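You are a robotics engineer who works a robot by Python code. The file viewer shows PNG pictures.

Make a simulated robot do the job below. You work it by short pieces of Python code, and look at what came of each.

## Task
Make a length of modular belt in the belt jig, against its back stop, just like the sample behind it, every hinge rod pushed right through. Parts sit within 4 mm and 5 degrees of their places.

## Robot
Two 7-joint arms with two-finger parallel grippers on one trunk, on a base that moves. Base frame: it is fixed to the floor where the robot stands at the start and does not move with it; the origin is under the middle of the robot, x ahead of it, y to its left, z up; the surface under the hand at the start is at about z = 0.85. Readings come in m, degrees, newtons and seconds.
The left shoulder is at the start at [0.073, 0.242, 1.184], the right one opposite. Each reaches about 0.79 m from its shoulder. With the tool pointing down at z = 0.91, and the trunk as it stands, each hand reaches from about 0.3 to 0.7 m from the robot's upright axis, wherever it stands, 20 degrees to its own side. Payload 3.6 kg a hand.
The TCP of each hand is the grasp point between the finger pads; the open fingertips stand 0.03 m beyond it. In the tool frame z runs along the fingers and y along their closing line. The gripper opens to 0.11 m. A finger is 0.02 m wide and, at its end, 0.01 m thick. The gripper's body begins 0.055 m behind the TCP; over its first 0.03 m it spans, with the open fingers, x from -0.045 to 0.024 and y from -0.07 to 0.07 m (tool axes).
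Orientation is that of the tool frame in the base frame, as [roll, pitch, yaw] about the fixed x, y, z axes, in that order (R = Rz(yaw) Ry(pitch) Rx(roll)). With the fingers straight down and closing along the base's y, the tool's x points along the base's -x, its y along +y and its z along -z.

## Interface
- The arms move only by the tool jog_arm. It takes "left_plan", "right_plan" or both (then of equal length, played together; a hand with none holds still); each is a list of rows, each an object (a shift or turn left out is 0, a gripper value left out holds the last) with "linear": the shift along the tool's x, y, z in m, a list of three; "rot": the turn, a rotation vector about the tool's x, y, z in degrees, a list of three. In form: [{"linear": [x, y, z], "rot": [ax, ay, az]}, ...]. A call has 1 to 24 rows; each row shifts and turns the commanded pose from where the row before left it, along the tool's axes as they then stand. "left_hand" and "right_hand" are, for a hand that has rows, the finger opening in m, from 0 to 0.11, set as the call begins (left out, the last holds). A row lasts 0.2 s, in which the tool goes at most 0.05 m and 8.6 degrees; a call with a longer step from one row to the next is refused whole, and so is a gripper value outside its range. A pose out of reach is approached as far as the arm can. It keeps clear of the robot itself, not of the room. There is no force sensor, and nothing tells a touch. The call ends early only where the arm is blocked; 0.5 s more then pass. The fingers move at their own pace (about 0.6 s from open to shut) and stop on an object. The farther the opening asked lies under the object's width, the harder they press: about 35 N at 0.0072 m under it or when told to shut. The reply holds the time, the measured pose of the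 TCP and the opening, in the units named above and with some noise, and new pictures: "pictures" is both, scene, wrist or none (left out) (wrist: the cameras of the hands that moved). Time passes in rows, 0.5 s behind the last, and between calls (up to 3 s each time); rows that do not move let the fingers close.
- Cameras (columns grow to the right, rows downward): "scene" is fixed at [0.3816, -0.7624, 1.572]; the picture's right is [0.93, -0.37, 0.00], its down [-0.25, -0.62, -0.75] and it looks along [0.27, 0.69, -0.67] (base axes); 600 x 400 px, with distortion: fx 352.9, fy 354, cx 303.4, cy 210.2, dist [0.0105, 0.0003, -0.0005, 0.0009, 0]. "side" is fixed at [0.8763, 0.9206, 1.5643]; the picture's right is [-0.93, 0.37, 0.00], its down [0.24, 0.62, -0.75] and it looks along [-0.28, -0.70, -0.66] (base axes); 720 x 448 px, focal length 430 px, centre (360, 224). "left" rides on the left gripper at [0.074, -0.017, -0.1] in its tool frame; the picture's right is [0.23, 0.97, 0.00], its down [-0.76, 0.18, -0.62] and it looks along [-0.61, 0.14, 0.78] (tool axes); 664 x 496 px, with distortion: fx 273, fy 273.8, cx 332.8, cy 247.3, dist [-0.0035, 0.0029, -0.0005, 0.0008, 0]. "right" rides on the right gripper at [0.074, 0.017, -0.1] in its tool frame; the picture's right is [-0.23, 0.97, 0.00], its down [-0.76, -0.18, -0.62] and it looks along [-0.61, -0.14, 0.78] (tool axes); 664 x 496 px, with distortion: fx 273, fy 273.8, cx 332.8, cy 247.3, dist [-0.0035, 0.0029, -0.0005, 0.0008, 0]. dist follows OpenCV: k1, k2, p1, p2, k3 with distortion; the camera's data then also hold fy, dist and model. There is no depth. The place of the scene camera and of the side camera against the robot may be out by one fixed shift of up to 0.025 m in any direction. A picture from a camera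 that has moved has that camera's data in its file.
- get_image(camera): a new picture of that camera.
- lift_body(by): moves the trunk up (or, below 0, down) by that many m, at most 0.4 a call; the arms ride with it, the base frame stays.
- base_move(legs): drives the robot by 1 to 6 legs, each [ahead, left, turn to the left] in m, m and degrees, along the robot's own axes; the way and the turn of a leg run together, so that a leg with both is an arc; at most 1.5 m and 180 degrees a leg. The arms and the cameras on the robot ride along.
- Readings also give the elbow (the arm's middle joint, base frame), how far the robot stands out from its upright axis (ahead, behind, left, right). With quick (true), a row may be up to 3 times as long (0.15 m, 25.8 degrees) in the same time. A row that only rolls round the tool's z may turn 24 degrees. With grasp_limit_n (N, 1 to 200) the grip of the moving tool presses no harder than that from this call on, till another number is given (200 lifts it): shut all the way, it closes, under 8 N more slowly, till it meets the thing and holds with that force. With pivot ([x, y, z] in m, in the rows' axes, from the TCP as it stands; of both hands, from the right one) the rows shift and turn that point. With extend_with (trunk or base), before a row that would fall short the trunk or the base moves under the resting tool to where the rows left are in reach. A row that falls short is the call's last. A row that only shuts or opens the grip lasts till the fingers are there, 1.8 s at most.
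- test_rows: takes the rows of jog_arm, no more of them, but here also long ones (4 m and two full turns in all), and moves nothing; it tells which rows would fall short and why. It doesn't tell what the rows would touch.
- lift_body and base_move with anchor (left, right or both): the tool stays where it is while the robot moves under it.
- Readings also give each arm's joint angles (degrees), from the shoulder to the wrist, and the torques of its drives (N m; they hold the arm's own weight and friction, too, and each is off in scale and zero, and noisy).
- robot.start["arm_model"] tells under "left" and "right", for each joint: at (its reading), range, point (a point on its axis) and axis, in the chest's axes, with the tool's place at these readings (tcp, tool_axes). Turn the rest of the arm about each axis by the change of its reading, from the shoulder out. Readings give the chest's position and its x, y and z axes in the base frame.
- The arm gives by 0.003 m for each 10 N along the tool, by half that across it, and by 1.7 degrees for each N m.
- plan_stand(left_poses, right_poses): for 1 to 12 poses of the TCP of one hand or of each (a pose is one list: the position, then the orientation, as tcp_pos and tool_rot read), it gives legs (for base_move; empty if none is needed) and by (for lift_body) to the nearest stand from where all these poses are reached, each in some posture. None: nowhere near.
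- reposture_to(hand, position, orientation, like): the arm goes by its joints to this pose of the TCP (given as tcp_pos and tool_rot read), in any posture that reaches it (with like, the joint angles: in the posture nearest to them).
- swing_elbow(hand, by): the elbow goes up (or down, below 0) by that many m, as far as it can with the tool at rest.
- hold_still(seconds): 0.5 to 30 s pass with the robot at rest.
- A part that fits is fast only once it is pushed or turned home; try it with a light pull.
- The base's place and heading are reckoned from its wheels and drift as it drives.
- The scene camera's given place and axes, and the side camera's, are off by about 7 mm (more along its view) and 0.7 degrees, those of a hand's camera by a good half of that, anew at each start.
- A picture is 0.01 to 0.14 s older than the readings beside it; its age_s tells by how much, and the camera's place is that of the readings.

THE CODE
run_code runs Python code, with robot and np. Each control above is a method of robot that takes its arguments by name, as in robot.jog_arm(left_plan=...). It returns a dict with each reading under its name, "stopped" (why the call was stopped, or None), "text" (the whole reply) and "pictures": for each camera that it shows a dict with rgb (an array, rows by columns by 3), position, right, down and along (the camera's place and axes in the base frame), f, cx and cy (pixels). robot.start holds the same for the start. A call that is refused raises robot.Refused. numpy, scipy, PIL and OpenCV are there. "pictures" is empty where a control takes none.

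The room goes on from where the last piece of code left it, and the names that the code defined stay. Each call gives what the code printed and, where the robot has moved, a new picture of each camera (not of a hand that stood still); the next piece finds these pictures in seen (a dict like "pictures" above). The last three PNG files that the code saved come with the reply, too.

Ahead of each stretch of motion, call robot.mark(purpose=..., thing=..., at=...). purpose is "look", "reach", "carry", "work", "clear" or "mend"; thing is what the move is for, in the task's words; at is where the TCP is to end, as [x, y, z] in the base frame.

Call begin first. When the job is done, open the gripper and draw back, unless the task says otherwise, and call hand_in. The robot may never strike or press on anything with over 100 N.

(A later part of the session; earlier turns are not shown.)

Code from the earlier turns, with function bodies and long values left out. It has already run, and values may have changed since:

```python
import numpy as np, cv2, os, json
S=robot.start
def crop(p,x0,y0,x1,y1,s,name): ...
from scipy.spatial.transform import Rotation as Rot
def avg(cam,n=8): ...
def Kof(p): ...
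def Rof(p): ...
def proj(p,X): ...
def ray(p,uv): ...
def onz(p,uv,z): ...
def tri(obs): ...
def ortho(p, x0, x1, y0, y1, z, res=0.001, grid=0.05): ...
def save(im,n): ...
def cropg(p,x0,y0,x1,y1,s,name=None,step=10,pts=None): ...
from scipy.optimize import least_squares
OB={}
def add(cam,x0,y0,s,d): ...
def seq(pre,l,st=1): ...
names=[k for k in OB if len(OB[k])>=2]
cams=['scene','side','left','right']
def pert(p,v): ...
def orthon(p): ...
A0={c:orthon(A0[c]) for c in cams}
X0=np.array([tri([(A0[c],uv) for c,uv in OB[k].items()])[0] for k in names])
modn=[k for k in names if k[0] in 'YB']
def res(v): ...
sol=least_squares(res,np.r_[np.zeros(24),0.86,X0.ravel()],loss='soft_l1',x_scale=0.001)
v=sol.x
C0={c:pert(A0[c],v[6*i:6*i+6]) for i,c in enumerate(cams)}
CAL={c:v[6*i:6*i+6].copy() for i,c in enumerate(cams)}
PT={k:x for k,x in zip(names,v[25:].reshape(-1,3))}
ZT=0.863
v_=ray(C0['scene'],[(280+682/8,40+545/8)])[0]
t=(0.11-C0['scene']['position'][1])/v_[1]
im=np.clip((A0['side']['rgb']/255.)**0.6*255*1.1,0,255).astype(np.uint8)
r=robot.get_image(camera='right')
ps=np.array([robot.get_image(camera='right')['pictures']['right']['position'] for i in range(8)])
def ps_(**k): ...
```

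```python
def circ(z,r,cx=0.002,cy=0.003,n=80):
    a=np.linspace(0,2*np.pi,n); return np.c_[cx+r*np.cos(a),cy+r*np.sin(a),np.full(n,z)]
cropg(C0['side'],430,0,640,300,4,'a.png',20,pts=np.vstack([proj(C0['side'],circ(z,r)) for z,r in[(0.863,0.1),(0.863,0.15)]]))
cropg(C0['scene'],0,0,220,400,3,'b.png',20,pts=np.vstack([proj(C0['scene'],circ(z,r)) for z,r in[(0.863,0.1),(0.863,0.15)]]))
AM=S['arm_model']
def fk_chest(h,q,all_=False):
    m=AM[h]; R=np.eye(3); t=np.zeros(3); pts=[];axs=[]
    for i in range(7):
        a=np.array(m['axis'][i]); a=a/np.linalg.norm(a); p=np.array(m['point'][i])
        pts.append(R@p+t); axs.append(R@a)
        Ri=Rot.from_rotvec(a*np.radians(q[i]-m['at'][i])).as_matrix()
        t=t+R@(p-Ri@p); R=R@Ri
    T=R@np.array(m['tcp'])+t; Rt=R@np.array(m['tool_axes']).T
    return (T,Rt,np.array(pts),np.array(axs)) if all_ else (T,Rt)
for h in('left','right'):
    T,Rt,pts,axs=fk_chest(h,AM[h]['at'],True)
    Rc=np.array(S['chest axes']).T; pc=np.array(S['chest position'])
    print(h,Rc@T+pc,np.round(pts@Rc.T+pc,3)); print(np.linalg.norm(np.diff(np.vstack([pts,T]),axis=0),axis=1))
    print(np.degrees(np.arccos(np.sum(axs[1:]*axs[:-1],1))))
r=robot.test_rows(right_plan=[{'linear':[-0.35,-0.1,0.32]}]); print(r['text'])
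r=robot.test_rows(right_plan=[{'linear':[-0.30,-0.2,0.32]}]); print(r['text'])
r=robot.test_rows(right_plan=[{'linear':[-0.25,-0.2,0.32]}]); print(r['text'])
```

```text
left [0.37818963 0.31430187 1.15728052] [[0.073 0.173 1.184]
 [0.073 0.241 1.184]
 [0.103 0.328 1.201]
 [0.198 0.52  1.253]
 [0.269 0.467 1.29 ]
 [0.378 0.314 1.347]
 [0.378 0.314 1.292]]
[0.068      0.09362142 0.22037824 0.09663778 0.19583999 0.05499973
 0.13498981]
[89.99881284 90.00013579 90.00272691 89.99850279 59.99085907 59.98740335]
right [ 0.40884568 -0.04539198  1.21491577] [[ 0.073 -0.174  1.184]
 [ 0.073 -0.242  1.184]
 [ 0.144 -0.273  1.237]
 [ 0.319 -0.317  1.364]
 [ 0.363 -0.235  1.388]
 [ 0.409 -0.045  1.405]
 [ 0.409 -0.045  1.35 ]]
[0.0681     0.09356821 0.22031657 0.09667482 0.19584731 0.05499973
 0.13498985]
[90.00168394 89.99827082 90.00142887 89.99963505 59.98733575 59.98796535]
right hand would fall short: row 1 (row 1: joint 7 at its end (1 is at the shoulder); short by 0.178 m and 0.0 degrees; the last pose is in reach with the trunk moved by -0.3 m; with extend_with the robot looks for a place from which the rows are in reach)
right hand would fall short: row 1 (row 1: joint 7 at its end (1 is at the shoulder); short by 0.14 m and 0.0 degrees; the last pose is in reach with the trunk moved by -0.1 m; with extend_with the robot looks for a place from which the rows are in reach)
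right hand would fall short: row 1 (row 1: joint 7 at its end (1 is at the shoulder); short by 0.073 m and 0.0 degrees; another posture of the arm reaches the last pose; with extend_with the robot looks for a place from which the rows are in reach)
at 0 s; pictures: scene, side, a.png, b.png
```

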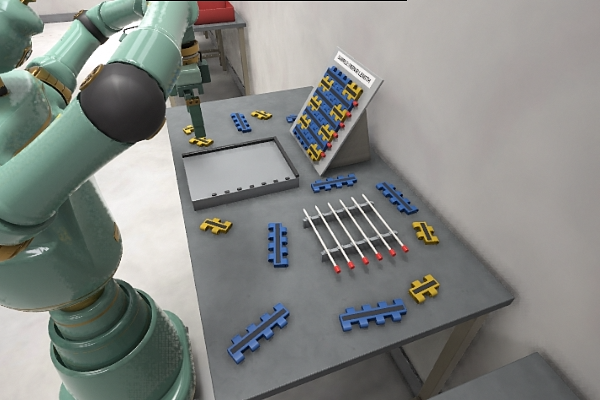

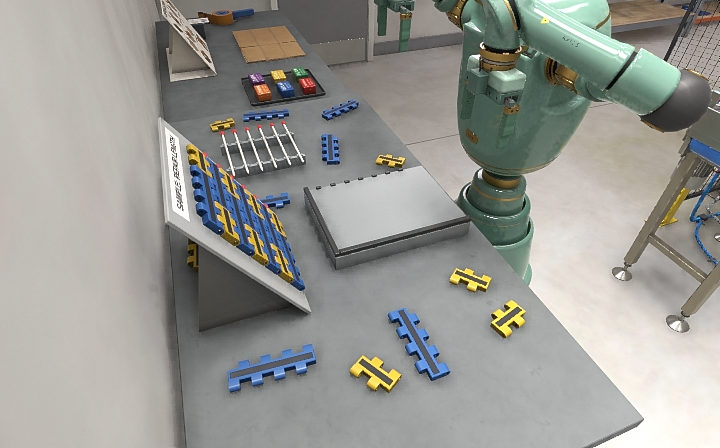

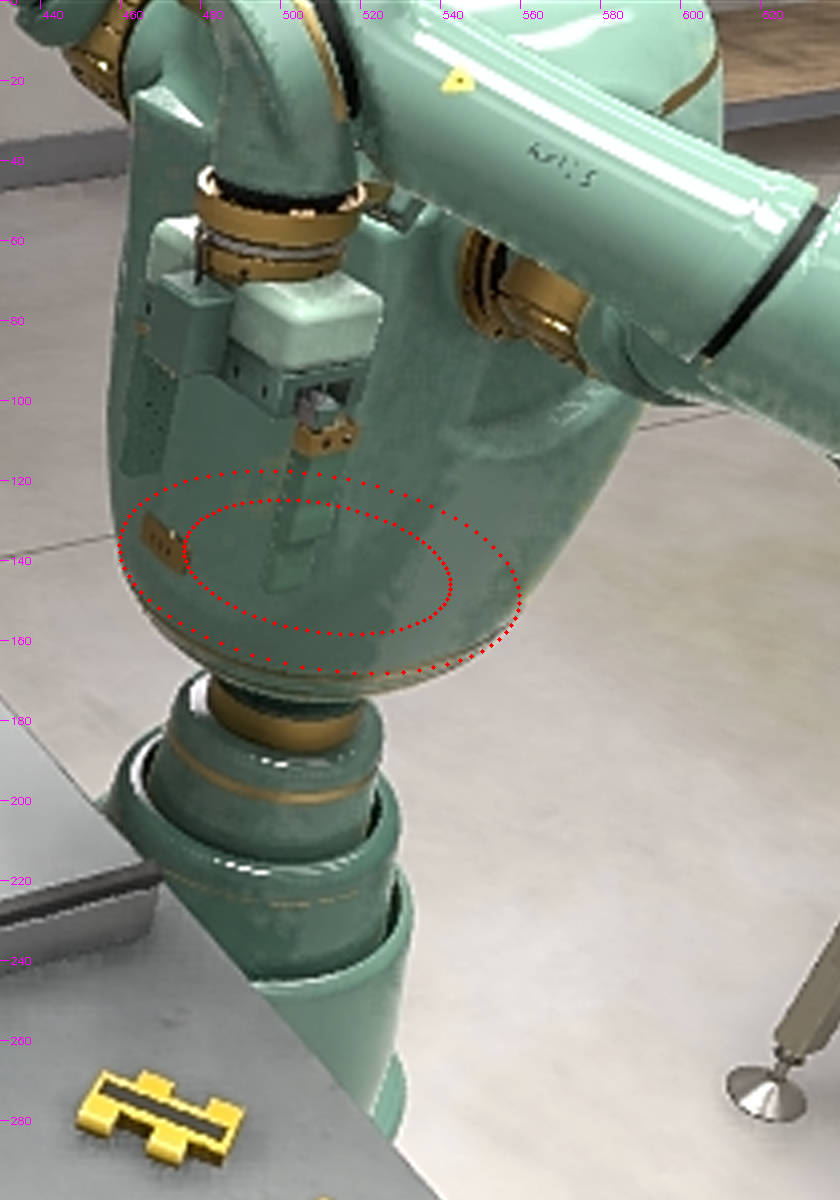

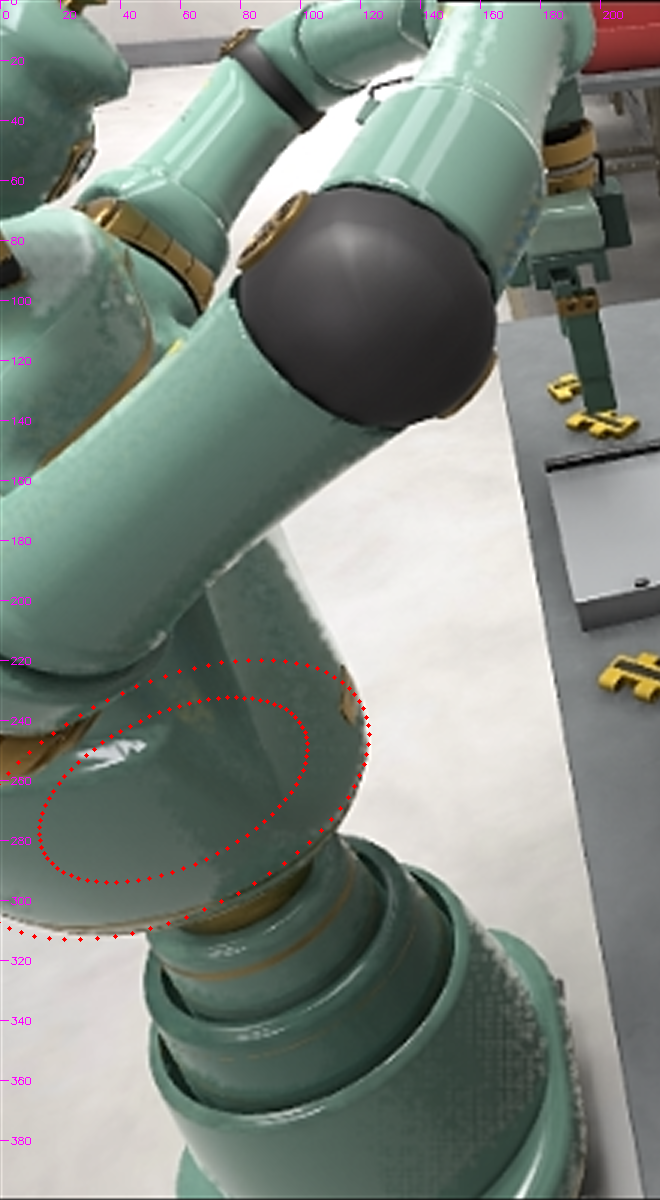

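```python
def Rz(d): return Rot.from_euler('z',d,degrees=True).as_matrix()
def Rx(d): return Rot.from_euler('x',d,degrees=True).as_matrix()
def Ry(d): return Rot.from_euler('y',d,degrees=True).as_matrix()
def rpy2R(r): return Rot.from_euler('xyz',r,degrees=True).as_matrix()
def R2rpy(R): return Rot.from_matrix(R).as_euler('xyz',degrees=True)
RD=np.diag([-1.,1,-1])
def down(phi): return Rz(phi)@RD
Rc0=np.array(S['chest axes']).T; Rc0=Rot.from_matrix(Rc0).as_matrix(); pc0=np.array(S['chest position'])-np.array([0.002,0.003,0])*0
def chest(bx,by,hd): return Rz(hd)@Rc0, Rz(hd)@pc0+np.array([bx,by,0])
def rodr(a,t):
    K=np.array([[0,-a[2],a[1]],[a[2],0,-a[0]],[-a[1],a[0],0]]); return np.eye(3)+np.sin(t)*K+(1-np.cos(t))*K@K
AMn={h:dict(ax=[np.array(a)/np.linalg.norm(a) for a in AM[h]['axis']],pt=np.array(AM[h]['point']),at=np.array(AM[h]['at']),rg=np.array(AM[h]['range']),tcp=np.array(AM[h]['tcp']),Rt=Rot.from_matrix(np.array(AM[h]['tool_axes']).T).as_matrix()) for h in('left','right')}
def fk(h,q,ch):
    m=AMn[h]; R=ch[0].copy(); t=ch[1].copy(); pts=[];axs=[]
    for i in range(7):
        a=m['ax'][i]; p=m['pt'][i]; pts.append(R@p+t); axs.append(R@a)
        Ri=rodr(a,np.radians(q[i]-m['at'][i])); t=t+R@(p-Ri@p); R=R@Ri
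    return R@m['tcp']+t,R@m['Rt'],np.array(pts),np.array(axs)
def ik(h,p,R,ch,q0,ez=None,it=60):
    q=np.array(q0,float); rg=AMn[h]['rg']
    for k in range(it):
        T,Rt,pts,axs=fk(h,q,ch)
        e=np.r_[p-T,0.2*Rot.from_matrix(R@Rt.T).as_rotvec()]
        J=np.vstack([np.cross(axs,T-pts).T,0.2*axs.T])
        if ez is not None:
            Je=np.zeros(7); Je[:3]=np.cross(axs[:3],pts[3]-pts[:3])[:,2]
            J=np.vstack([J,0.1*Je]); e=np.r_[e,0.1*(ez-pts[3,2])]
        dq=np.linalg.solve(J.T@J+1e-5*np.eye(7),J.T@e)
        m=np.abs(dq).max(); dq*=min(1,0.3/max(m,1e-9)); q=q+np.degrees(dq)
        if m<1e-4: break
    T,Rt,pts,axs=fk(h,q,ch)
    q=(q+180)%360-180
    return q,np.linalg.norm(p-T),pts[3]
ch=chest(0.12,0.12,0)
np.set_printoptions(suppress=True,linewidth=200,precision=4)
for h,pl in(('right',[(0.616,0.11),(0.5,0.15),(0.39,0.11),(0.4,-0.02),(0.53,-0.15),(0.42,-0.36),(0.66,-0.4)]),('left',[(0.616,0.22),(0.5,0.26),(0.43,0.45),(0.42,0.56),(0.58,0.54),(0.68,0.56),(0.78,0.52)])):
    for xy in pl:
        for ez in(1.1,1.2,1.3):
            out=[]
            for br in(1,-1):
                q0=np.array([90,50,-90,90,-60*br if h=='right' else -60*br,100*br,0])
                q,e,el=ik(h,np.array([*xy,0.92]),down(0),ch,q0,ez)
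                out.append(str(np.round(q).astype(int))+' %.3f'%e)
            print(h,xy,ez,*out,np.round(el,2))
```

```text
right (0.616, 0.11) 1.1 [  82   11  -81   83 -145  115 -148] 0.000 [  82   11  -81   83  111 -115  109] 0.000 [ 0.49 -0.15  1.1 ]
right (0.616, 0.11) 1.2 [ 103    9 -111   83 -107   84 -132] 0.000 [ 103    9 -110   83  122  -84   97] 0.000 [ 0.51 -0.14  1.2 ]
right (0.616, 0.11) 1.3 [ 125   -9 -145   83  -54   52 -138] 0.000 [ 125   -9 -145   83  153  -52   69] 0.000 [ 0.48 -0.06  1.3 ]
right (0.5, 0.15) 1.1 [  83    8  -88  104 -143  115 -123] 0.000 [  83    8  -88  104  113 -115  132] 0.000 [ 0.49 -0.14  1.1 ]
right (0.5, 0.15) 1.2 [ 103    6 -108  104 -114   85 -107] 0.000 [ 103    6 -108  104  115  -85  122] 0.000 [ 0.51 -0.13  1.2 ]
right (0.5, 0.15) 1.3 [ 124   -6 -129  104  -82   54 -103] 0.000 [ 124   -6 -129  104  126  -54  106] 0.000 [ 0.48 -0.07  1.3 ]
right (0.39, 0.11) 1.1 [  83   12  -94  129 -144  115 -102] 0.000 [  83   12  -94  129  112 -115  154] 0.000 [ 0.49 -0.16  1.1 ]
right (0.39, 0.11) 1.2 [ 103    8 -109  129 -123   86  -84] 0.000 [ 103    8 -109  129  107  -86  146] 0.000 [ 0.51 -0.14  1.2 ]
right (0.39, 0.11) 1.3 [ 123   -2 -123  129 -104   57  -72] 0.000 [ 123   -2 -123  129  106  -57  138] 0.000 [ 0.48 -0.09  1.3 ]
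right (0.4, -0.02) 1.1 [  79   42  -90  144 -147  115 -116] 0.000 [  79   42  -90  144  109 -115  140] 0.000 [ 0.43 -0.31  1.1 ]
right (0.4, -0.02) 1.2 [ 105   37 -116  144 -131   87  -97] 0.000 [ 105   37 -116  144  100  -87  134] 0.000 [ 0.46 -0.29  1.2 ]
right (0.4, -0.02) 1.3 [ 126   24 -136  144 -118   58  -81] 0.000 [ 126   24 -136  144   93  -58  130] 0.000 [ 0.46 -0.23  1.3 ]
right (0.53, -0.15) 1.1 [  67   60  -67  121 -144  115 -160] 0.000 [  67   60  -67  121  112 -115   96] 0.000 [ 0.35 -0.38  1.1 ]
right (0.53, -0.15) 1.2 [ 107   59 -116  121 -120   86 -143] 0.000 [ 107   59 -116  121  110  -86   87] 0.000 [ 0.37 -0.38  1.2 ]
right (0.53, -0.15) 1.3 [ 134   43 -151  121  -98   56 -133] 0.000 [ 134   43 -151  121  112  -56   76] 0.000 [ 0.4  -0.33  1.3 ]
right (0.42, -0.36) 1.1 [ -38   68   42  123 -144  115  159] 0.000 [ -38   68   42  123  112 -115   55] 0.000 [ 0.14 -0.42  1.1 ]
right (0.42, -0.36) 1.2 [  78  103  -88  123 -121   86  176] 0.000 [ 78 103 -88 123 109 -86  46] 0.000 [ 0.15 -0.43  1.2 ]
right (0.42, -0.36) 1.3 [-168   65  141  123 -100   56 -173] 0.000 [-168   65  141  123  110  -56   37] 0.000 [ 0.21 -0.41  1.3 ]
right (0.66, -0.4) 1.1 [  68   55  -49   60 -151  116  140] 0.000 [  68   55  -49   60  106 -116   37] 0.000 [ 0.37 -0.37  1.1 ]
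right (0.66, -0.4) 1.2 [ 108   56 -125   60  -95   83  155] 0.000 [ 108   56 -125   60  133  -83   23] 0.000 [ 0.39 -0.37  1.2 ]
right (0.66, -0.4) 1.3 [123  28 168  61 -16  59 133] 0.000 [ 123   28  168   61 -164  -59  -15] 0.000 [ 0.45 -0.28  1.27]
left (0.616, 0.22) 1.1 [  81   26  -79   94 -144  115 -152] 0.000 [  81   26  -79   94  112 -115  104] 0.000 [0.47 0.47 1.1 ]
left (0.616, 0.22) 1.2 [ 104   24 -110   94 -111   85 -136] 0.000 [ 104   24 -110   94  118  -85   93] 0.000 [0.49 0.46 1.2 ]
left (0.616, 0.22) 1.3 [ 125    9 -142   94  -72   53 -135] 0.000 [ 125    9 -142   94  137  -53   73] 0.000 [0.48 0.39 1.3 ]
left (0.5, 0.26) 1.1 [  78   41  -83  125 -144  115 -135] 0.000 [  78   41  -83  125  112 -115  120] 0.000 [0.43 0.54 1.1 ]
left (0.5, 0.26) 1.2 [ 104   38 -112  125 -122   86 -118] 0.000 [ 104   38 -112  125  108  -86  112] 0.000 [0.46 0.53 1.2 ]
left (0.5, 0.26) 1.3 [ 126   25 -137  125 -101   56 -108] 0.000 [ 126   25 -137  125  109  -56  102] 0.000 [0.46 0.47 1.3 ]
left (0.43, 0.45) 1.1 [  16   75  -19  139 -146  115 -166] 0.000 [  16   75  -19  139  110 -115   90] 0.000 [0.23 0.66 1.1 ]
left (0.43, 0.45) 1.2 [ 131   81 -143  139 -128   87 -147] 0.000 [ 131   81 -143  139  103  -87   83] 0.000 [0.26 0.67 1.2 ]
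left (0.43, 0.45) 1.3 [ 155   60 -176  139 -114   58 -133] 0.000 [ 155   60 -176  139   97  -58   78] 0.000 [0.31 0.63 1.3 ]
left (0.42, 0.56) 1.1 [ -34   70   36  129 -144  115  168] 0.000 [ -34   70   36  129  112 -115   64] 0.000 [0.15 0.66 1.1 ]
left (0.42, 0.56) 1.2 [  72  101  -83  129 -124   86 -175] 0.000 [ 72 101 -83 129 107 -86  55] 0.000 [0.17 0.67 1.2 ]
left (0.42, 0.56) 1.3 [-173   65  148  129 -105   57 -163] 0.000 [-173   65  148  129  105  -57   47] 0.000 [0.22 0.65 1.3 ]
left (0.58, 0.54) 1.1 [  54   67  -47   99 -143  115  168] 0.000 [  54   67  -47   99  112 -115   64] 0.000 [0.31 0.64 1.1 ]
left (0.58, 0.54) 1.2 [ 112   70 -120   99 -113   85 -176] 0.000 [ 112   70 -120   99  116  -85   53] 0.000 [0.33 0.64 1.2 ]
left (0.58, 0.54) 1.3 [ 140   49 -168   99  -78   54 -173] 0.000 [ 140   49 -168   99  131  -54   35] 0.000 [0.37 0.59 1.3 ]
left (0.68, 0.56) 1.1 [  71   51  -57   68 -148  115  153] 0.000 [  71   51  -57   68  108 -115   49] 0.000 [0.39 0.59 1.1 ]
left (0.68, 0.56) 1.2 [ 107   52 -120   68 -100   83  168] 0.000 [ 107   52 -120   68  128  -83   36] 0.000 [0.41 0.59 1.2 ]
left (0.68, 0.56) 1.3 [125  20 170  68 -14  54 143] 0.000 [ 125   20  170   68 -166  -54   -8] 0.000 [0.47 0.47 1.29]
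left (0.78, 0.52) 1.1 [  97   15 -176   11  -30   91  138] 0.009 [  86   15    1   11   36 -107   19] 0.010 [0.49 0.44 1.15]
left (0.78, 0.52) 1.2 [ 97  15 177  12 -24  91 137] 0.009 [  97   16 -179   12 -154  -91   12] 0.009 [0.49 0.44 1.15]
left (0.78, 0.52) 1.3 [106  15 179  30 -23  77 143] 0.013 [ 106   15  177   30 -158  -77    6] 0.012 [0.5  0.44 1.2 ]
at 0 s; pictures: none, as the robot has not moved
```

```python
def toolcam(h,base=None):
    s=1 if h=='right' else -1
    p=dict(A0[h]); Rt=rpy2R(S[h+'_tool_rot'])
    for a in('right','down','along'): p[a]=Rt.T@A0[h][a]
    p['position']=np.array([0.074,0.017*s,-0.1]); return p
for h in('left','right'):
    p=toolcam(h); print(h,p['right'],p['down'],p['along'], rpy2R(S[h+'_tool_rot']).T@(A0[h]['position']-S[h+'_tcp_pos']))
pts=np.array([[sx*0.01,sy*0.055,z] for sx in(1,-1) for sy in(1,-1) for z in(0.03,0.02,0.01,0,-0.01,-0.02)])
uL=proj(toolcam('left'),pts); uR=proj(toolcam('right'),pts)
save(np.hstack([cropg(A0['left'],120,150,250,310,6,None,10,uL),cropg(A0['left'],410,200,540,360,6,None,10,uL)]),'a.png')
save(np.hstack([cropg(A0['right'],130,180,260,340,6,None,10,uR),cropg(A0['right'],430,130,560,290,6,None,10,uR)]),'b.png')
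```

```text
left [0.2259 0.9741 0.0009] [-0.7622  0.1773 -0.6225] [-0.6066  0.1399  0.7826] [ 0.0742 -0.0179 -0.1001]
right [-0.2272  0.9738  0.0013] [-0.7618 -0.1769 -0.6232] [-0.6067 -0.1426  0.782 ] [ 0.0745  0.0189 -0.1023]
at 0 s; pictures: a.png, b.png
```

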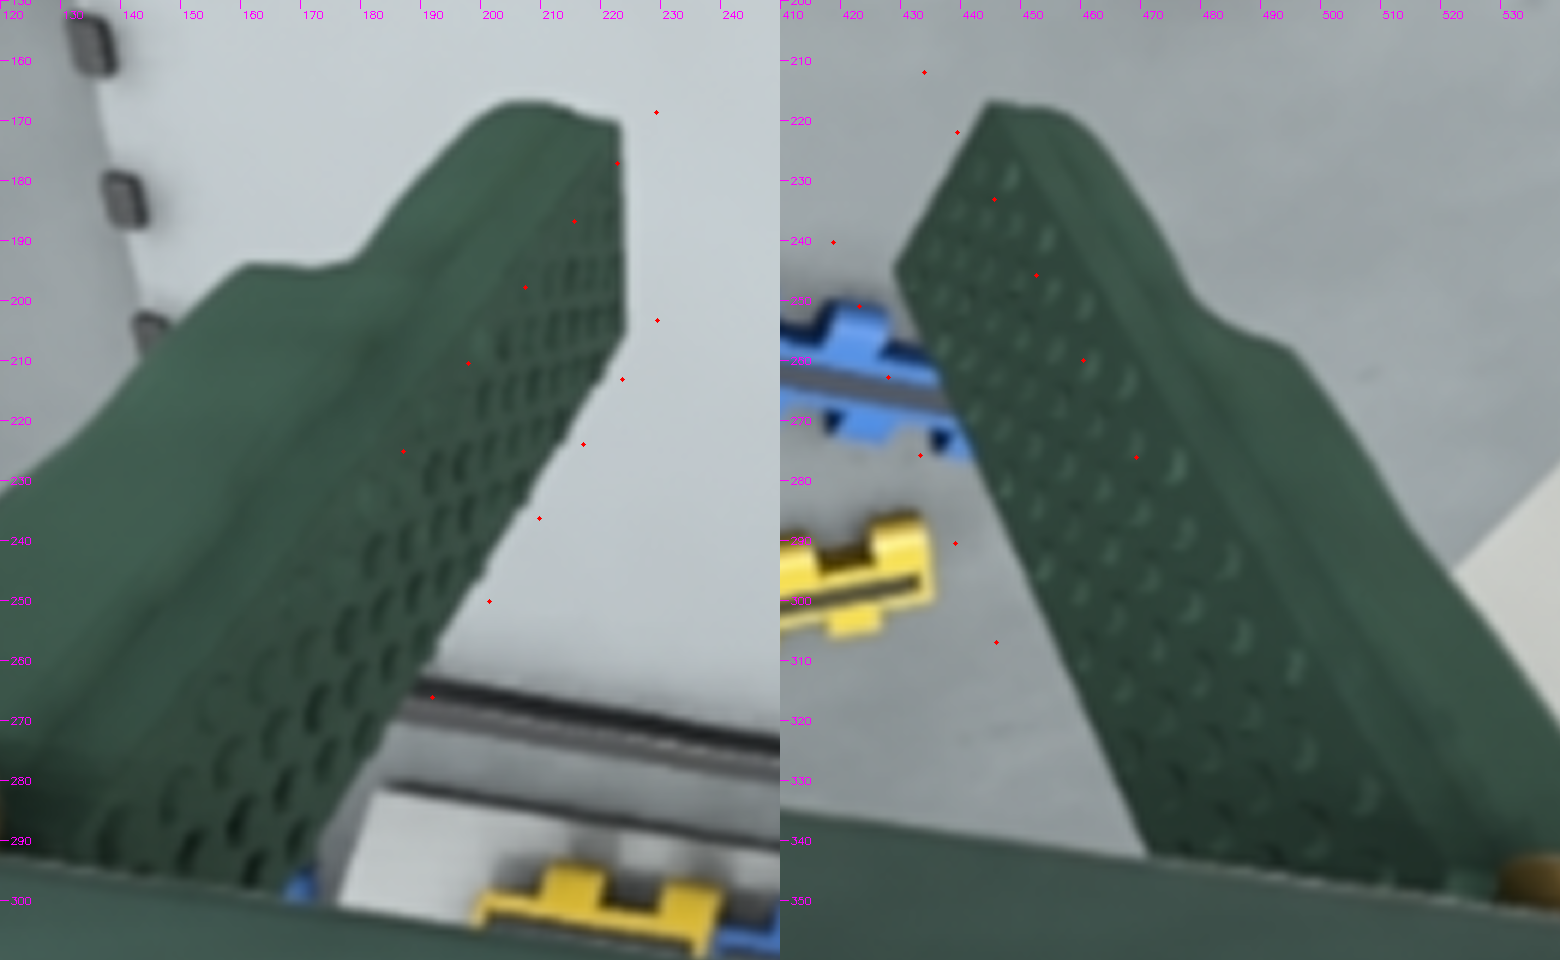

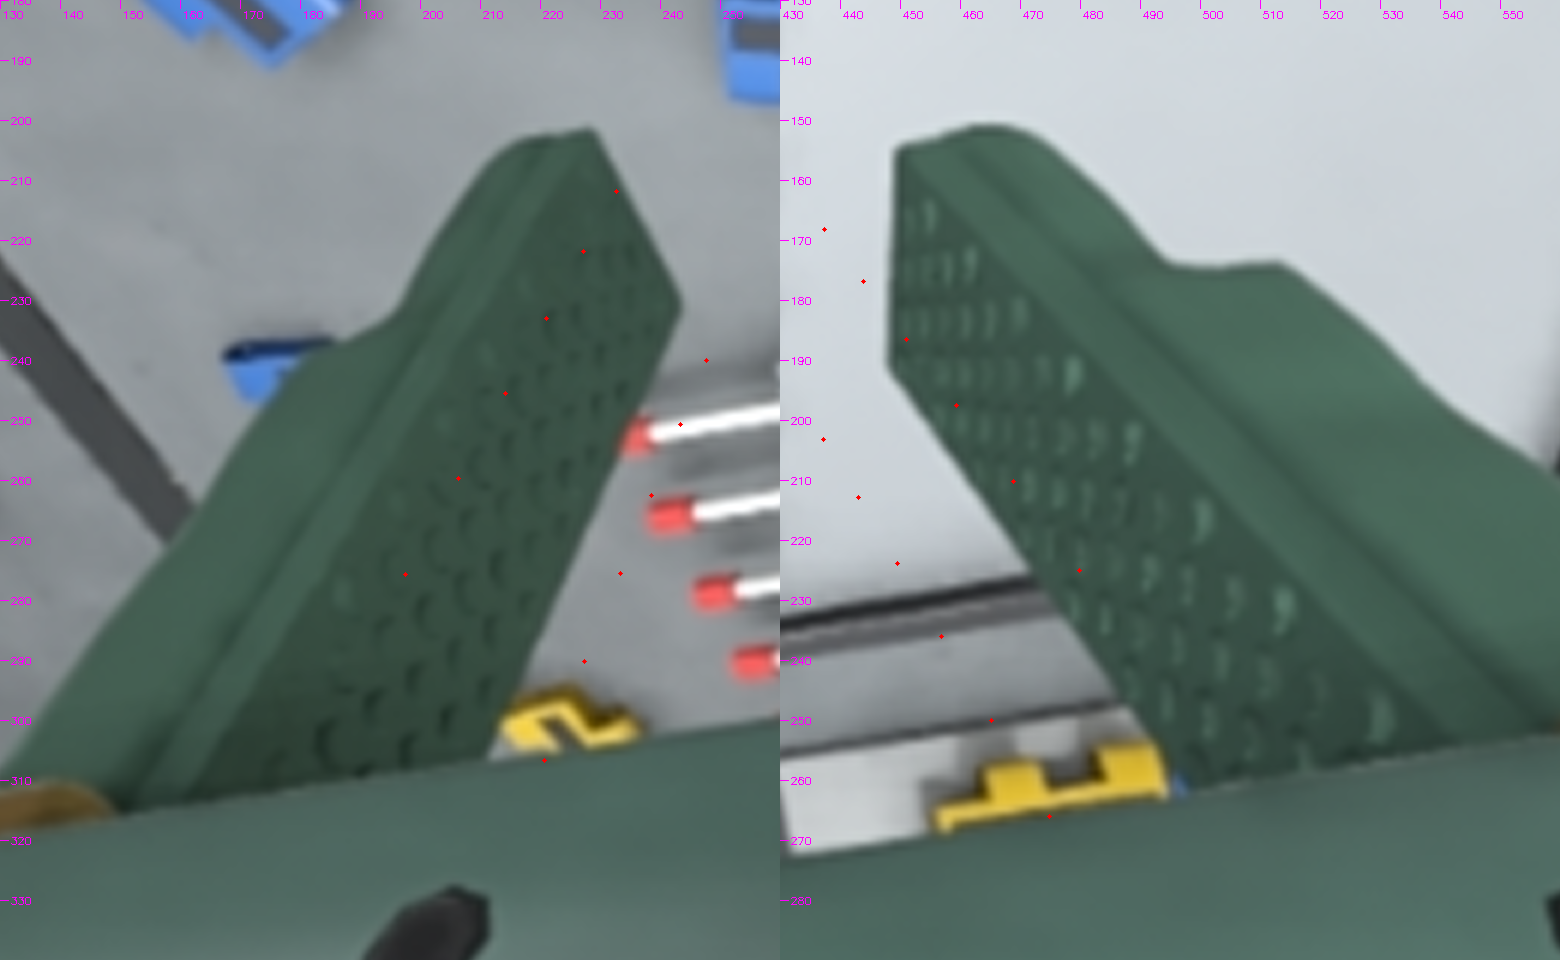

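```python
from scipy.ndimage import map_coordinates
DIM={'B':[0.141,0.0105],'Y':[0.066,0.0105]}
def samp(im,u):
    return np.stack([map_coordinates(im[...,c],[u[...,1],u[...,0]],order=1,mode='nearest') for c in range(3)],-1)
def strip_pts(L,W,n=None):
    n=n or int(L/0.003)
    ys=np.linspace(-L/2+0.003,L/2-0.003,n); xs=np.linspace(-W/2+0.003,W/2-0.003,5)
    P_=[];N=[]
    for s in(1,-1):
        P_+= [[s*W/2,y,0] for y in ys]; N+=[[s,0,0]]*n
        P_+= [[x,s*L/2,0] for x in xs]; N+=[[0,s,0]]*5
    return np.array(P_),np.array(N,float)
def find_edges(p,X,N,kind,rng,sub=None):
    # X,N world points and outward normals; returns image points on the edge, ok
    im=p.get('f32'); 
    if im is None: im=p['f32']=p['rgb'].astype(np.float32)
    ts=np.linspace(-rng,rng,41)
    U=proj(p,X[:,None,:]+ts[None,:,None]*N[:,None,:]); c=samp(im,U)
    f=(c[...,2]-c[...,0])*0.6+c[...,2]*0.4 if kind=='B' else (c[...,0]+c[...,1])/2-0.5*c[...,2]
    g=np.gradient(f,axis=1); out=np.zeros((len(X),2)); ok=np.zeros(len(X),bool)
    H,W_=im.shape[:2]
    for i in range(len(X)):
        if U[i].min()<1 or U[i,:,0].max()>W_-2 or U[i,:,1].max()>H-2: continue
        j=np.argmax(g[i,2:-2])+2; 
        a=j
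        while a>0 and g[i,a-1]>0.25*g[i,j]: a-=1
        b=j
        while b<40 and g[i,b+1]>0.25*g[i,j]: b+=1
        if f[i,b]-f[i,a]<18: continue
        w=g[i,a:b+1]-0.25*g[i,j]; w=np.maximum(w,0); jj=(w*np.arange(a,b+1)).sum()/w.sum()
        co=c[i,b]; ci=c[i,a]
        good=(co[2]>co[0]*1.2 and co[2]>co[1]) if kind=='B' else (co[0]>co[2]*1.2 and co[0]>co[1]*0.95)
        if not good or (ci[1]>ci[0]*1.15 and ci[1]>ci[2]*1.05): continue
        out[i]=[np.interp(jj,np.arange(41),U[i,:,0]),np.interp(jj,np.arange(41),U[i,:,1])]; ok[i]=True
    return out,ok
def fit_strip(views,kind,x,y,psi,z,free='',rngs=(0.005,0.003,0.0025),R0=None,verbose=False):
    # pose: centre of strip, psi = direction of the module's short axis. free may hold z,L,W,t(ilt)
    v=np.array([x,y,np.radians(psi),z,DIM[kind][0],DIM[kind][1],0,0]); idx=[0,1,2]+[3]*('z' in free)+[4]*('L' in free)+[5]*('W' in free)+[6,7]*('t' in free)
    n=int(DIM[kind][0]/0.003)
    def geo(v):
        P_,N=strip_pts(v[4],v[5],n); R=Rz(np.degrees(v[2]))@Rot.from_rotvec([v[6],v[7],0]).as_matrix()
        return P_@R.T+np.array([v[0],v[1],v[3]]),N@R.T,R
    for rng in rngs:
        X,N,R=geo(v); E=[find_edges(p,X,N,kind,rng) for p in views]
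        def rs(w):
            vv=v.copy(); vv[idx]=w; X,N,R=geo(vv); T=np.cross(R[:,2],N); r=[]
            for p,(e,ok) in zip(views,E):
                u=proj(p,X[ok]); t=proj(p,X[ok]+1e-3*T[ok])-u; t/=np.linalg.norm(t,axis=1,keepdims=True)
                d=e[ok]-u; r.append(d[:,0]*t[:,1]-d[:,1]*t[:,0])
            return np.concatenate(r)
        s=least_squares(rs,v[idx],loss='soft_l1',f_scale=0.3,x_scale=1e-3); v[idx]=s.x
    ends=np.abs(strip_pts(v[4],v[5],n)[1][:,1])>0.5
    return dict(kind=kind,x=v[0],y=v[1],psi=np.degrees(v[2]),z=v[3],L=v[4],W=v[5],tilt=np.degrees(v[6:8]),rms=float(np.sqrt(np.mean(s.fun**2))),n=len(s.fun),nend=int(sum((ok&ends).sum() for e,ok in E)))
def fm(m): return '%s x%.4f y%.4f z%.4f psi%.2f L%.4f W%.4f tilt%s rms%.2f n%d/%d'%(m['kind'],m['x'],m['y'],m['z'],m['psi'],m['L'],m['W'],np.round(m['tilt'],1),m['rms'],m['n'],m['nend'])
init={'Y1':(0.396,-0.020,47,['scene','left','right','side']),'B1':(0.536,-0.146,-17.5,['scene','right','side']),'B2':(0.421,-0.368,-71,['scene','right']),'B3':(0.667,-0.423,81,['scene']),'Y2':(0.8125,-0.4055,-84,['scene']),'Y3':(0.923,-0.255,-14,['scene']),'B5':(0.932,-0.099,2,['scene']),'B4':(0.786,0.040,87,['scene']),
'Ya':(0.4295,0.448,38.6,['left','side']),'Yb':(0.4155,0.5587,-75.7,['left','side']),'Bc':(0.6023,0.5405,-0.4,['side','left']),'Yc':(0.6986,0.570,29.9,['left','side']),'Bd':(0.860,0.491,87,['side'])}
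MOD={}
for k,(x,y,ps,cs) in init.items():
    MOD[k]=fit_strip([C0[c] for c in cs],k[0],x,y,ps,0.875,'LW',rngs=(0.006,0.005,0.005)); print(k,fm(MOD[k]))
def mortho(p,m,hx=0.04,hy=0.09,res=0.00012,z=None):
    xs=np.arange(hx,-hx,-res); ys=np.arange(hy,-hy,-res)
    X=np.stack(list(np.meshgrid(xs,ys,indexing='ij'))+[np.zeros((len(xs),len(ys)))],-1)@Rz(m['psi']).T+np.array([m['x'],m['y'],z or m['z']])
    u=proj(p,X).astype(np.float32); im=cv2.remap(p['rgb'],u[...,0],u[...,1],cv2.INTER_CUBIC)
    for g in np.arange(-0.2,0.2,0.01):
        r_=int(round((hx-g)/res)); c_=int(round((hy-g)/res))
        cv2.line(im,(0,r_),(10,r_),(255,0,255),1); cv2.putText(im,'%d'%round(g*1000),(12,r_+4),0,0.35,(255,0,255),1)
        cv2.line(im,(c_,0),(c_,10),(255,0,255),1); cv2.putText(im,'%d'%round(g*1000),(c_+2,20),0,0.35,(255,0,255),1)
    return im
save(np.vstack([np.hstack([mortho(C0['left'],MOD['Ya'],0.035,0.05,0.000125),mortho(C0['right'],MOD['Y1'],0.035,0.05,0.000125)]),mortho(C0['right'],MOD['B1'],0.035,0.1,0.000125)]),'a.png')
```

```text
Y1 Y x0.3964 y-0.0205 z0.8750 psi46.89 L0.0663 W0.0115 tilt[0. 0.] rms0.15 n216/40
B1 B x0.5361 y-0.1462 z0.8750 psi-17.20 L0.1405 W0.0110 tilt[0. 0.] rms0.12 n300/24
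B2 B x0.4222 y-0.3715 z0.8750 psi-68.36 L0.1407 W0.0110 tilt[0. 0.] rms0.20 n204/20
B3 B x0.6665 y-0.4226 z0.8750 psi80.64 L0.1405 W0.0112 tilt[0. 0.] rms0.12 n102/10
Y2 Y x0.8123 y-0.4060 z0.8750 psi-83.67 L0.0656 W0.0115 tilt[0. 0.] rms0.09 n54/10
Y3 Y x0.9246 y-0.2537 z0.8750 psi-17.17 L0.0647 W0.0112 tilt[0. 0.] rms0.07 n54/10
B5 B x0.9325 y-0.1099 z0.8750 psi3.25 L0.1104 W0.0109 tilt[0. 0.] rms0.13 n97/5
B4 B x0.2098 y-0.0314 z0.8750 psi98.37 L-1.0256 W0.0123 tilt[0. 0.] rms0.05 n7/5
Ya Y x0.4295 y0.4484 z0.8750 psi38.37 L0.0666 W0.0110 tilt[0. 0.] rms0.11 n108/20
Yb Y x0.4156 y0.5585 z0.8750 psi-75.59 L0.0663 W0.0111 tilt[0. 0.] rms0.12 n108/20
Bc B x0.6028 y0.5411 z0.8750 psi0.04 L0.1412 W0.0111 tilt[0. 0.] rms0.18 n173/15
Yc Y x0.6989 y0.5704 z0.8750 psi29.30 L0.0660 W0.0110 tilt[0. 0.] rms0.18 n108/20
Bd B x0.8600 y0.4932 z0.8750 psi84.88 L0.1419 W0.0114 tilt[0. 0.] rms0.09 n102/10
at 0 s; pictures: a.png
```

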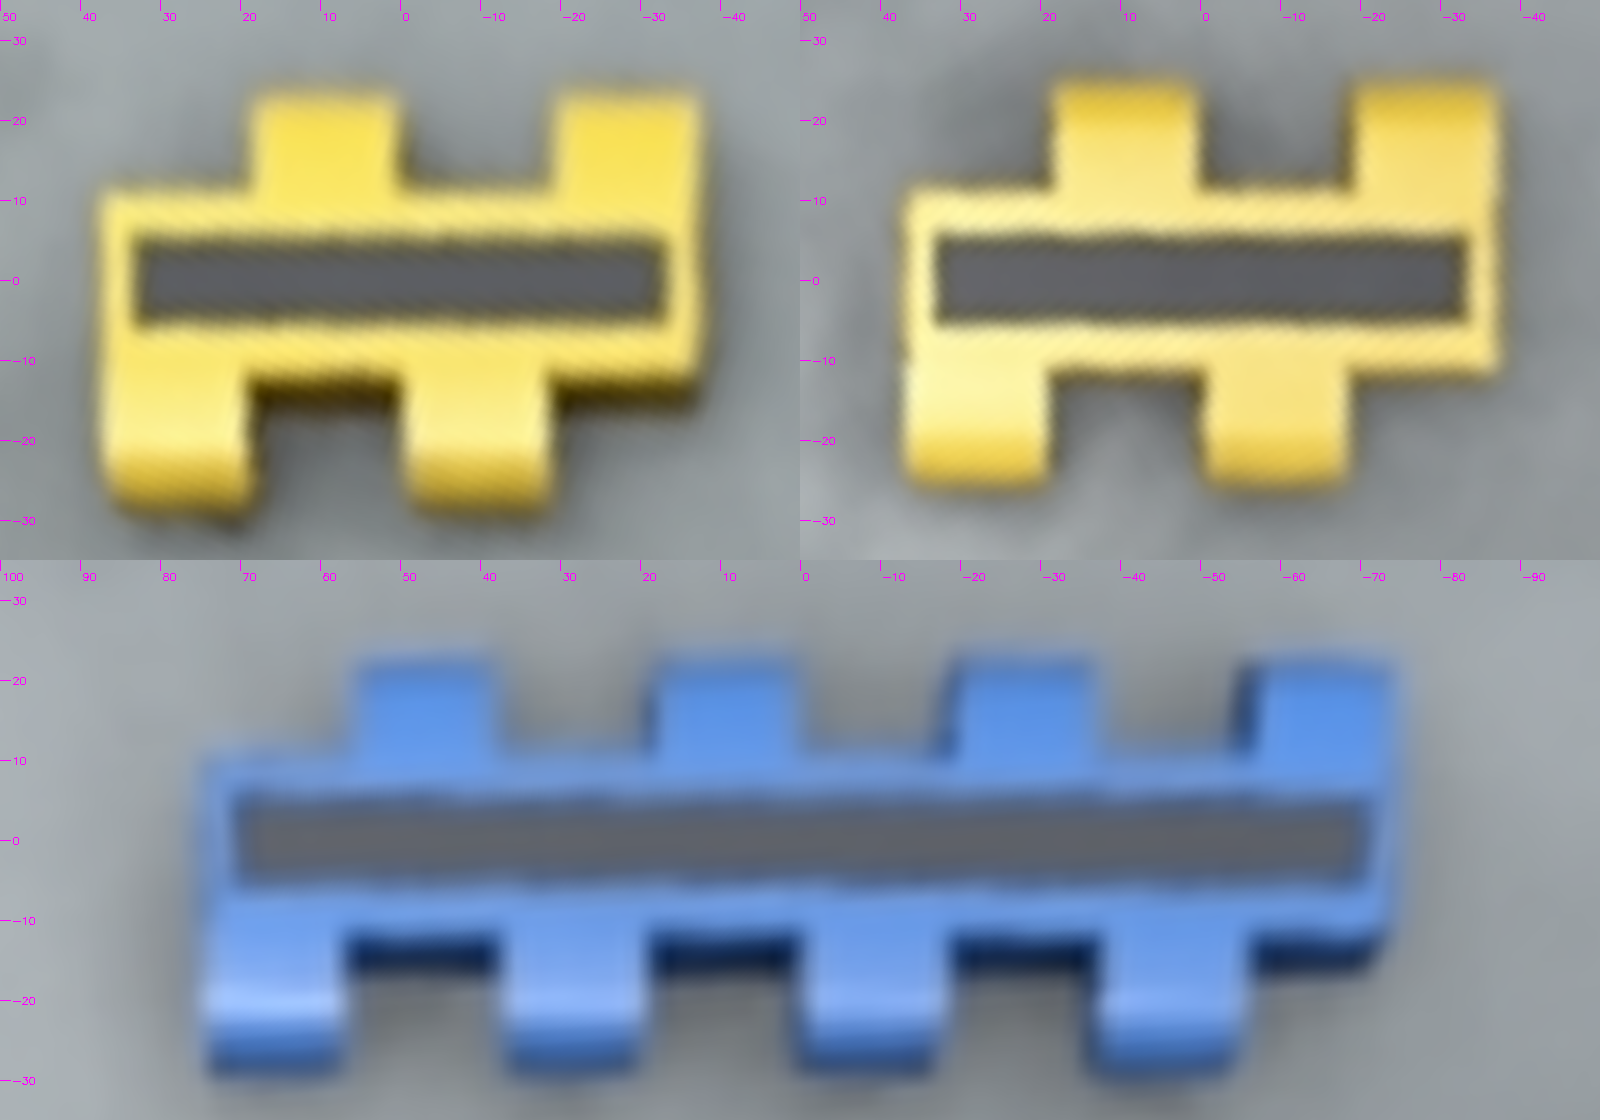

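```python
DIM={'B':[0.141,0.011],'Y':[0.066,0.011]}
MOD['B5']=fit_strip([C0['scene']],'B',0.932,-0.099,3.2,0.875,'',rngs=(0.009,0.006,0.005)); print(fm(MOD['B5']))
MOD['B4']=fit_strip([C0['scene'],C0['right']],'B',0.786,0.039,86,0.875,'',rngs=(0.008,0.006,0.005)); print(fm(MOD['B4']))
SL=0.01875; PITCH=0.0377
LAST={'r':S}; CMD={}; LOG=[]
def sync(r):
    for h in('left','right'):
        ch=(Rot.from_matrix(np.array(r['chest axes']).T).as_matrix(),np.array(r['chest position']))
        T,Rt,_,_=fk(h,r[h+'_joint angles'],ch)
        CMD[h]=[np.array(r[h+'_tcp_pos']),rpy2R(r[h+'_tool_rot'])]
        print(h,CMD[h][0],r[h+'_tool_rot'],'fk diff',np.round((T-CMD[h][0])*1000,1),r[h+'_joint angles'])
def report(r,hs):
    LAST['r']=r
    if r['stopped']: print('STOPPED',r['stopped'])
    for h in hs:
        d=np.array(r[h+'_tcp_pos'])-CMD[h][0]; dr=Rot.from_matrix(rpy2R(r[h+'_tool_rot'])@CMD[h][1].T).as_rotvec(degrees=True)
        print('t%.1f'%r['time'],h,np.array(r[h+'_tcp_pos']),'d',np.round(d*1000,1),'dr',np.round(dr,2),'w',r[h+'_width'],'q',r[h+'_joint angles'])
        LOG.append((h,CMD[h][0].copy(),CMD[h][1].copy(),r))
def rows_from(p,R,poses):
    rows=[]
    for p2,R2 in poses:
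        rows.append({'linear':[float(a) for a in R.T@(p2-p)],'rot':[float(a) for a in Rot.from_matrix(R.T@R2).as_rotvec(degrees=True)]}); p,R=p2,R2
    return rows
def rounded(W,rad):
    W=[np.array(w,float) for w in W]; out=[W[0]]
    for i in range(1,len(W)-1):
        a,b,c=W[i-1],W[i],W[i+1]; la=np.linalg.norm(b-a); lc=np.linalg.norm(c-b)
        rr=rad[i-1] if isinstance(rad,(list,tuple)) else rad
        ra=min(rr,la*(0.7 if i==1 else 0.5)); rc=min(rr,lc*(0.7 if i==len(W)-2 else 0.5))
        s=b+(a-b)/max(la,1e-9)*ra; e=b+(c-b)/max(lc,1e-9)*rc
        for t in np.linspace(0,1,15): out.append((1-t)**2*s+2*t*(1-t)*b+t*t*e)
    out.append(W[-1]); return np.array(out)
def make_path(p0,R0,W,R1=None,rv=None,rad=0.06,step=0.045,dstep=8.0,rspan=(0,1),nmin=2,n=None):
    Q=rounded([p0]+list(W),rad); s=np.r_[0,np.cumsum(np.linalg.norm(np.diff(Q,axis=0),axis=1))]; Lp=s[-1]
    if rv is None: rv=np.zeros(3) if R1 is None else Rot.from_matrix(R1@R0.T).as_rotvec(degrees=True)
    rv=np.array(rv,float); ang=np.linalg.norm(rv)
    u=np.linspace(0,1,801); f=np.clip((u-rspan[0])/(rspan[1]-rspan[0]),0,1)
    cost=np.r_[0,np.cumsum(np.maximum(np.diff(u)*Lp/step,np.diff(f)*ang/dstep))]+1e-9*u
    N=n or max(nmin,int(np.ceil(cost[-1]+1.0)))
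    w=np.ones(N); 
    if N>=3: w[0]=w[-1]=0.5
    c=np.cumsum(w)/w.sum()*cost[-1]; uu=np.interp(c,cost,u); poses=[]
    for a in uu:
        p=np.array([np.interp(a*Lp,s,Q[:,k]) for k in range(3)]) if Lp>1e-9 else Q[-1]
        poses.append((p,Rot.from_rotvec(rv*np.interp(a,u,f),degrees=True).as_matrix()@R0))
    if R1 is not None: poses[-1]=(poses[-1][0],R1)
    return poses
def path(h,W,R1=None,**k): return make_path(CMD[h][0],CMD[h][1],W,R1,**k)
def test(**pp):
    r=robot.test_rows(**{h+'_plan':rows_from(*CMD[h],ps) for h,ps in pp.items()}); print('test:',r['text']); return r
def run(left=None,right=None,lw=None,rw=None,**k):
    pp={h:list(ps) for h,ps in(('left',left),('right',right)) if ps is not None}
    N=max(len(ps) for ps in pp.values())
    for h in pp: pp[h]+= [pp[h][-1]]*(N-len(pp[h]))
    nch=int(np.ceil(N/24)); per=int(np.ceil(N/nch))
    for i in range(0,N,per):
        a=dict(k)
        for h in pp: a[h+'_plan']=rows_from(*CMD[h],pp[h][i:i+per])
        if i==0:
            if lw is not None: a['left_hand']=lw
            if rw is not None: a['right_hand']=rw
        r=robot.jog_arm(**a)
        for h in pp: CMD[h]=[pp[h][i:i+per][-1][0].copy(),pp[h][i:i+per][-1][1].copy()]
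        report(r,list(pp))
        if r['stopped'] or 'short' in r['text']: print(r['text']); raise RuntimeError('stopped')
    return r
def grip(h,w,**k):
    return run(**{h:[tuple(CMD[h])],h[0]+'w':w},**k)
def Rpsi(psi): return down(psi-180)
def psi_of(R): return np.degrees(np.arctan2(R[1,0],R[0,0]))
robot.mark(purpose='reach',thing='first belt modules and the belt jig',at=[0.794,0.475,0.94])
r=robot.base_move(legs=[[0.115,0.078,-13]]); print(r['text']); LAST['r']=r; sync(r)
```

```text
B x0.9317 y-0.0946 z0.8750 psi3.19 L0.1410 W0.0110 tilt[0. 0.] rms0.12 n97/5
B x0.7871 y0.0389 z0.8750 psi85.50 L0.1410 W0.0110 tilt[0. 0.] rms0.17 n154/10
time: 2.0
left_tcp_pos: [0.5551, 0.2901, 1.156]
left_tool_rot: [179.9, -0.1, 167.3]
left_width: 0.1099
left_joint angles: [127.5, 68.3, -91.1, 119.4, 163.8, -136.1, 105.6]
left_joint torques: [8.88, -3.53, 6.2, -2.42, -0.06, 0.0, -0.02]
left_elbow: [0.4272, 0.5306, 1.253]
right_tcp_pos: [0.5065, -0.0676, 1.215]
right_tool_rot: [179.9, -0.2, 167.2]
right_width: 0.1103
right_joint angles: [135.0, 19.2, -94.1, 95.3, -93.8, 116.5, -142.6]
right_joint torques: [8.67, 0.09, 7.02, -2.8, 0.04, -0.09, -0.01]
right_elbow: [0.3587, -0.3137, 1.3629]
trunk travel left (down, up): [-0.3, 0.463]
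robot x, y, heading: [0.1154, 0.0646, -12.9]
stands out: [0.467, 0.32, 0.587, 0.376]
chest position: [0.1715, 0.054, 1.187]
chest axes: [[0.9646, -0.2185, -0.1475], [0.2209, 0.9753, -0.0002], [0.1439, -0.0324, 0.9891]]
left [0.5551 0.2901 1.156 ] [179.9, -0.1, 167.3] fk diff [ 2.4 -0.6  1.3] [127.5, 68.3, -91.1, 119.4, 163.8, -136.1, 105.6]
right [ 0.5065 -0.0676  1.215 ] [179.9, -0.2, 167.2] fk diff [ 1.5 -0.6  0.1] [135.0, 19.2, -94.1, 95.3, -93.8, 116.5, -142.6]
at 2 s; pictures: scene, right, left, side
```

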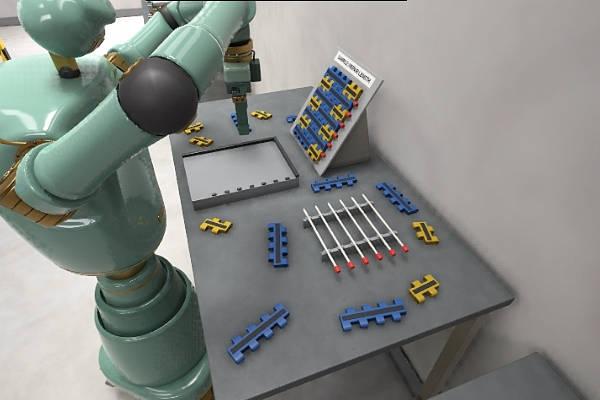

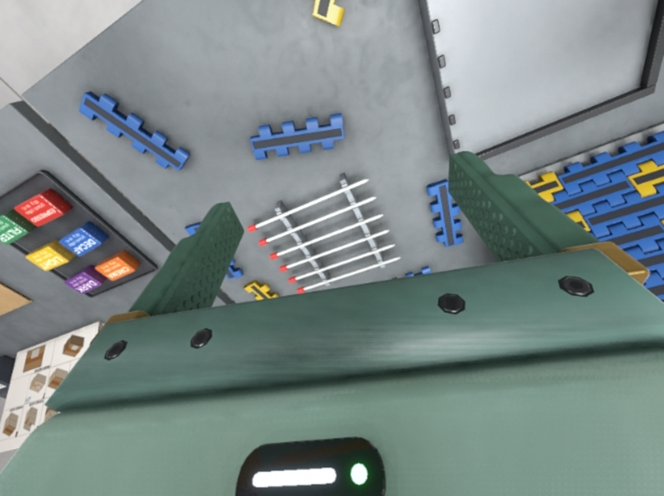

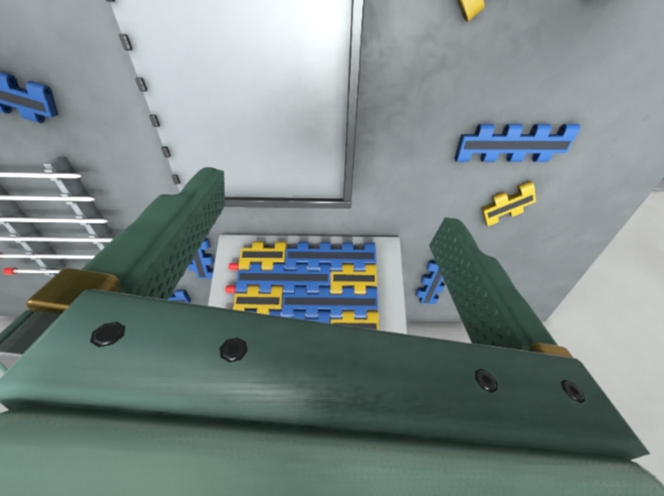

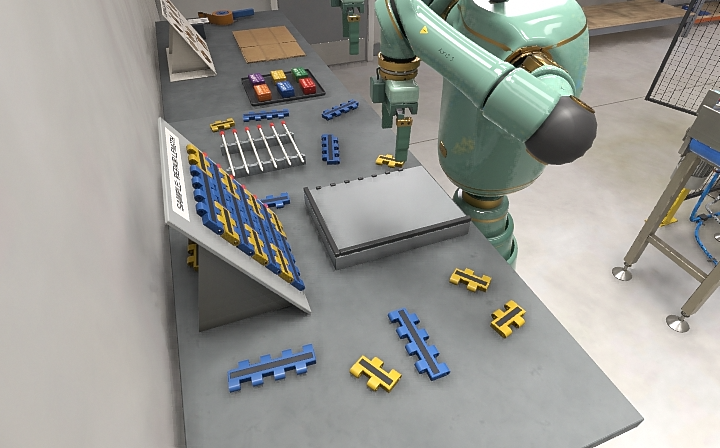

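```python
def fkr(r,h):
    ch=(Rot.from_matrix(np.array(r['chest axes']).T).as_matrix(),np.array(r['chest position']))
    return fk(h,r[h+'_joint angles'],ch)[:2]
TC={}
for h in('left','right'):
    T,Rt=fkr(S,h); T=(T+np.array(S[h+'_tcp_pos']))/2
    p={k:C0[h][k] for k in('f','fy','cx','cy','dist')}
    for a in('right','down','along'): p[a]=Rt.T@C0[h][a]
    p['position']=Rt.T@(C0[h]['position']-T); TC[h]=p; print(h,p['position'],p['right'],p['down'],p['along'])
def camat(h,rgb,pose=None):
    T,Rt=pose or CMD[h]; p=dict(TC[h]); p['rgb']=rgb
    for a in('right','down','along'): p[a]=Rt@TC[h][a]
    p['position']=T+Rt@TC[h]['position']; return p
VIEWS=[]
def look(h,n=6,tag=''):
    a=avg(h,n)
    if h in('scene','side'):
        p=dict(C0[h]); p['rgb']=a['rgb']; p.pop('f32',None); return p
    VIEWS.append(dict(h=h,rgb=a['rgb'],cmd=(CMD[h][0].copy(),CMD[h][1].copy()),r=LAST['r'],given={k:a[k] for k in('position','right','down','along')},tag=tag))
    return camat(h,a['rgb'])
r=LAST['r']
for h in('left','right'):
    T,Rt=fkr(r,h); CMD[h]=[(T+CMD[h][0])/2,Rot.from_matrix([Rt,CMD[h][1]]).mean().as_matrix()]
vl=look('left',tag='A0'); vr=look('right',tag='A0')
for v_,ks in((vl,['Bc','Yc']),(vr,['B1','B2'])):
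    for k in ks:
        m=MOD[k]; f=fit_strip([v_],k[0],m['x'],m['y'],m['psi'],0.875,'',rngs=(0.008,0.005,0.004)); print(k,fm(f),np.round([1000*(f['x']-m['x']),1000*(f['y']-m['y']),f['psi']-m['psi']],1))
for w in VIEWS: 
    T,Rt=w['cmd']; print(Rt.T@(w['given']['position']-T))
GX=0.0235
def knuckle(m,slot,psi=None):
    psi=m['psi'] if psi is None else psi
    n=8 if m['kind']=='B' else 4
    return np.array([m['x'],m['y'],0])+Rz(psi)@np.array([-GX,(n/2-0.5-slot)*SL,0])
ZG=ZT+0.03+0.002
gL=knuckle(MOD['Bc'],4)+[0,0,ZG]; gR=knuckle(MOD['Y1'],2)+[0,0,ZG]; print(gL,gR)
pl=path('left',[gL+[0,0,0.11],gL+[0,0,0.04]],Rpsi(MOD['Bc']['psi']),rv=[0,0,MOD['Bc']['psi']-psi_of(CMD['left'][1])],rspan=(0,0.9))
pr=path('right',[gR+[0,0,0.13],gR+[0,0,0.04]],Rpsi(MOD['Y1']['psi']),rv=[0,0,MOD['Y1']['psi']-psi_of(CMD['right'][1])],rspan=(0,0.9))
print(len(pl),len(pr)); test(left=pl); test(right=pr);
```

```text
left [ 0.0753 -0.0162 -0.0993] [0.2214 0.9752 0.0023] [-0.7609  0.1742 -0.6251] [-0.61    0.1367  0.7806]
right [ 0.072   0.0183 -0.103 ] [-0.2227  0.9749  0.0021] [-0.7622 -0.1728 -0.6238] [-0.6078 -0.1405  0.7815]
Bc B x0.6038 y0.5417 z0.8750 psi-0.04 L0.1410 W0.0110 tilt[0. 0.] rms0.09 n102/10 [ 1.   0.7 -0.1]
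Yc Y x0.7002 y0.5718 z0.8750 psi29.46 L0.0660 W0.0110 tilt[0. 0.] rms0.13 n54/10 [1.3 1.4 0.2]
B1 B x0.5365 y-0.1444 z0.8750 psi-17.28 L0.1410 W0.0110 tilt[0. 0.] rms0.12 n102/10 [ 0.4  1.7 -0.1]
B2 B x0.4225 y-0.3697 z0.8750 psi-68.33 L0.1410 W0.0110 tilt[0. 0.] rms0.14 n102/10 [0.3 1.8 0. ]
[ 0.0745 -0.0159 -0.0994]
[ 0.0737  0.0172 -0.0994]
[0.5793 0.5317 0.895 ] [ 0.3872 -0.044   0.895 ]
23 17
test: every row is in reach
test: every row is in reach
at 2 s; pictures: scene, side
```

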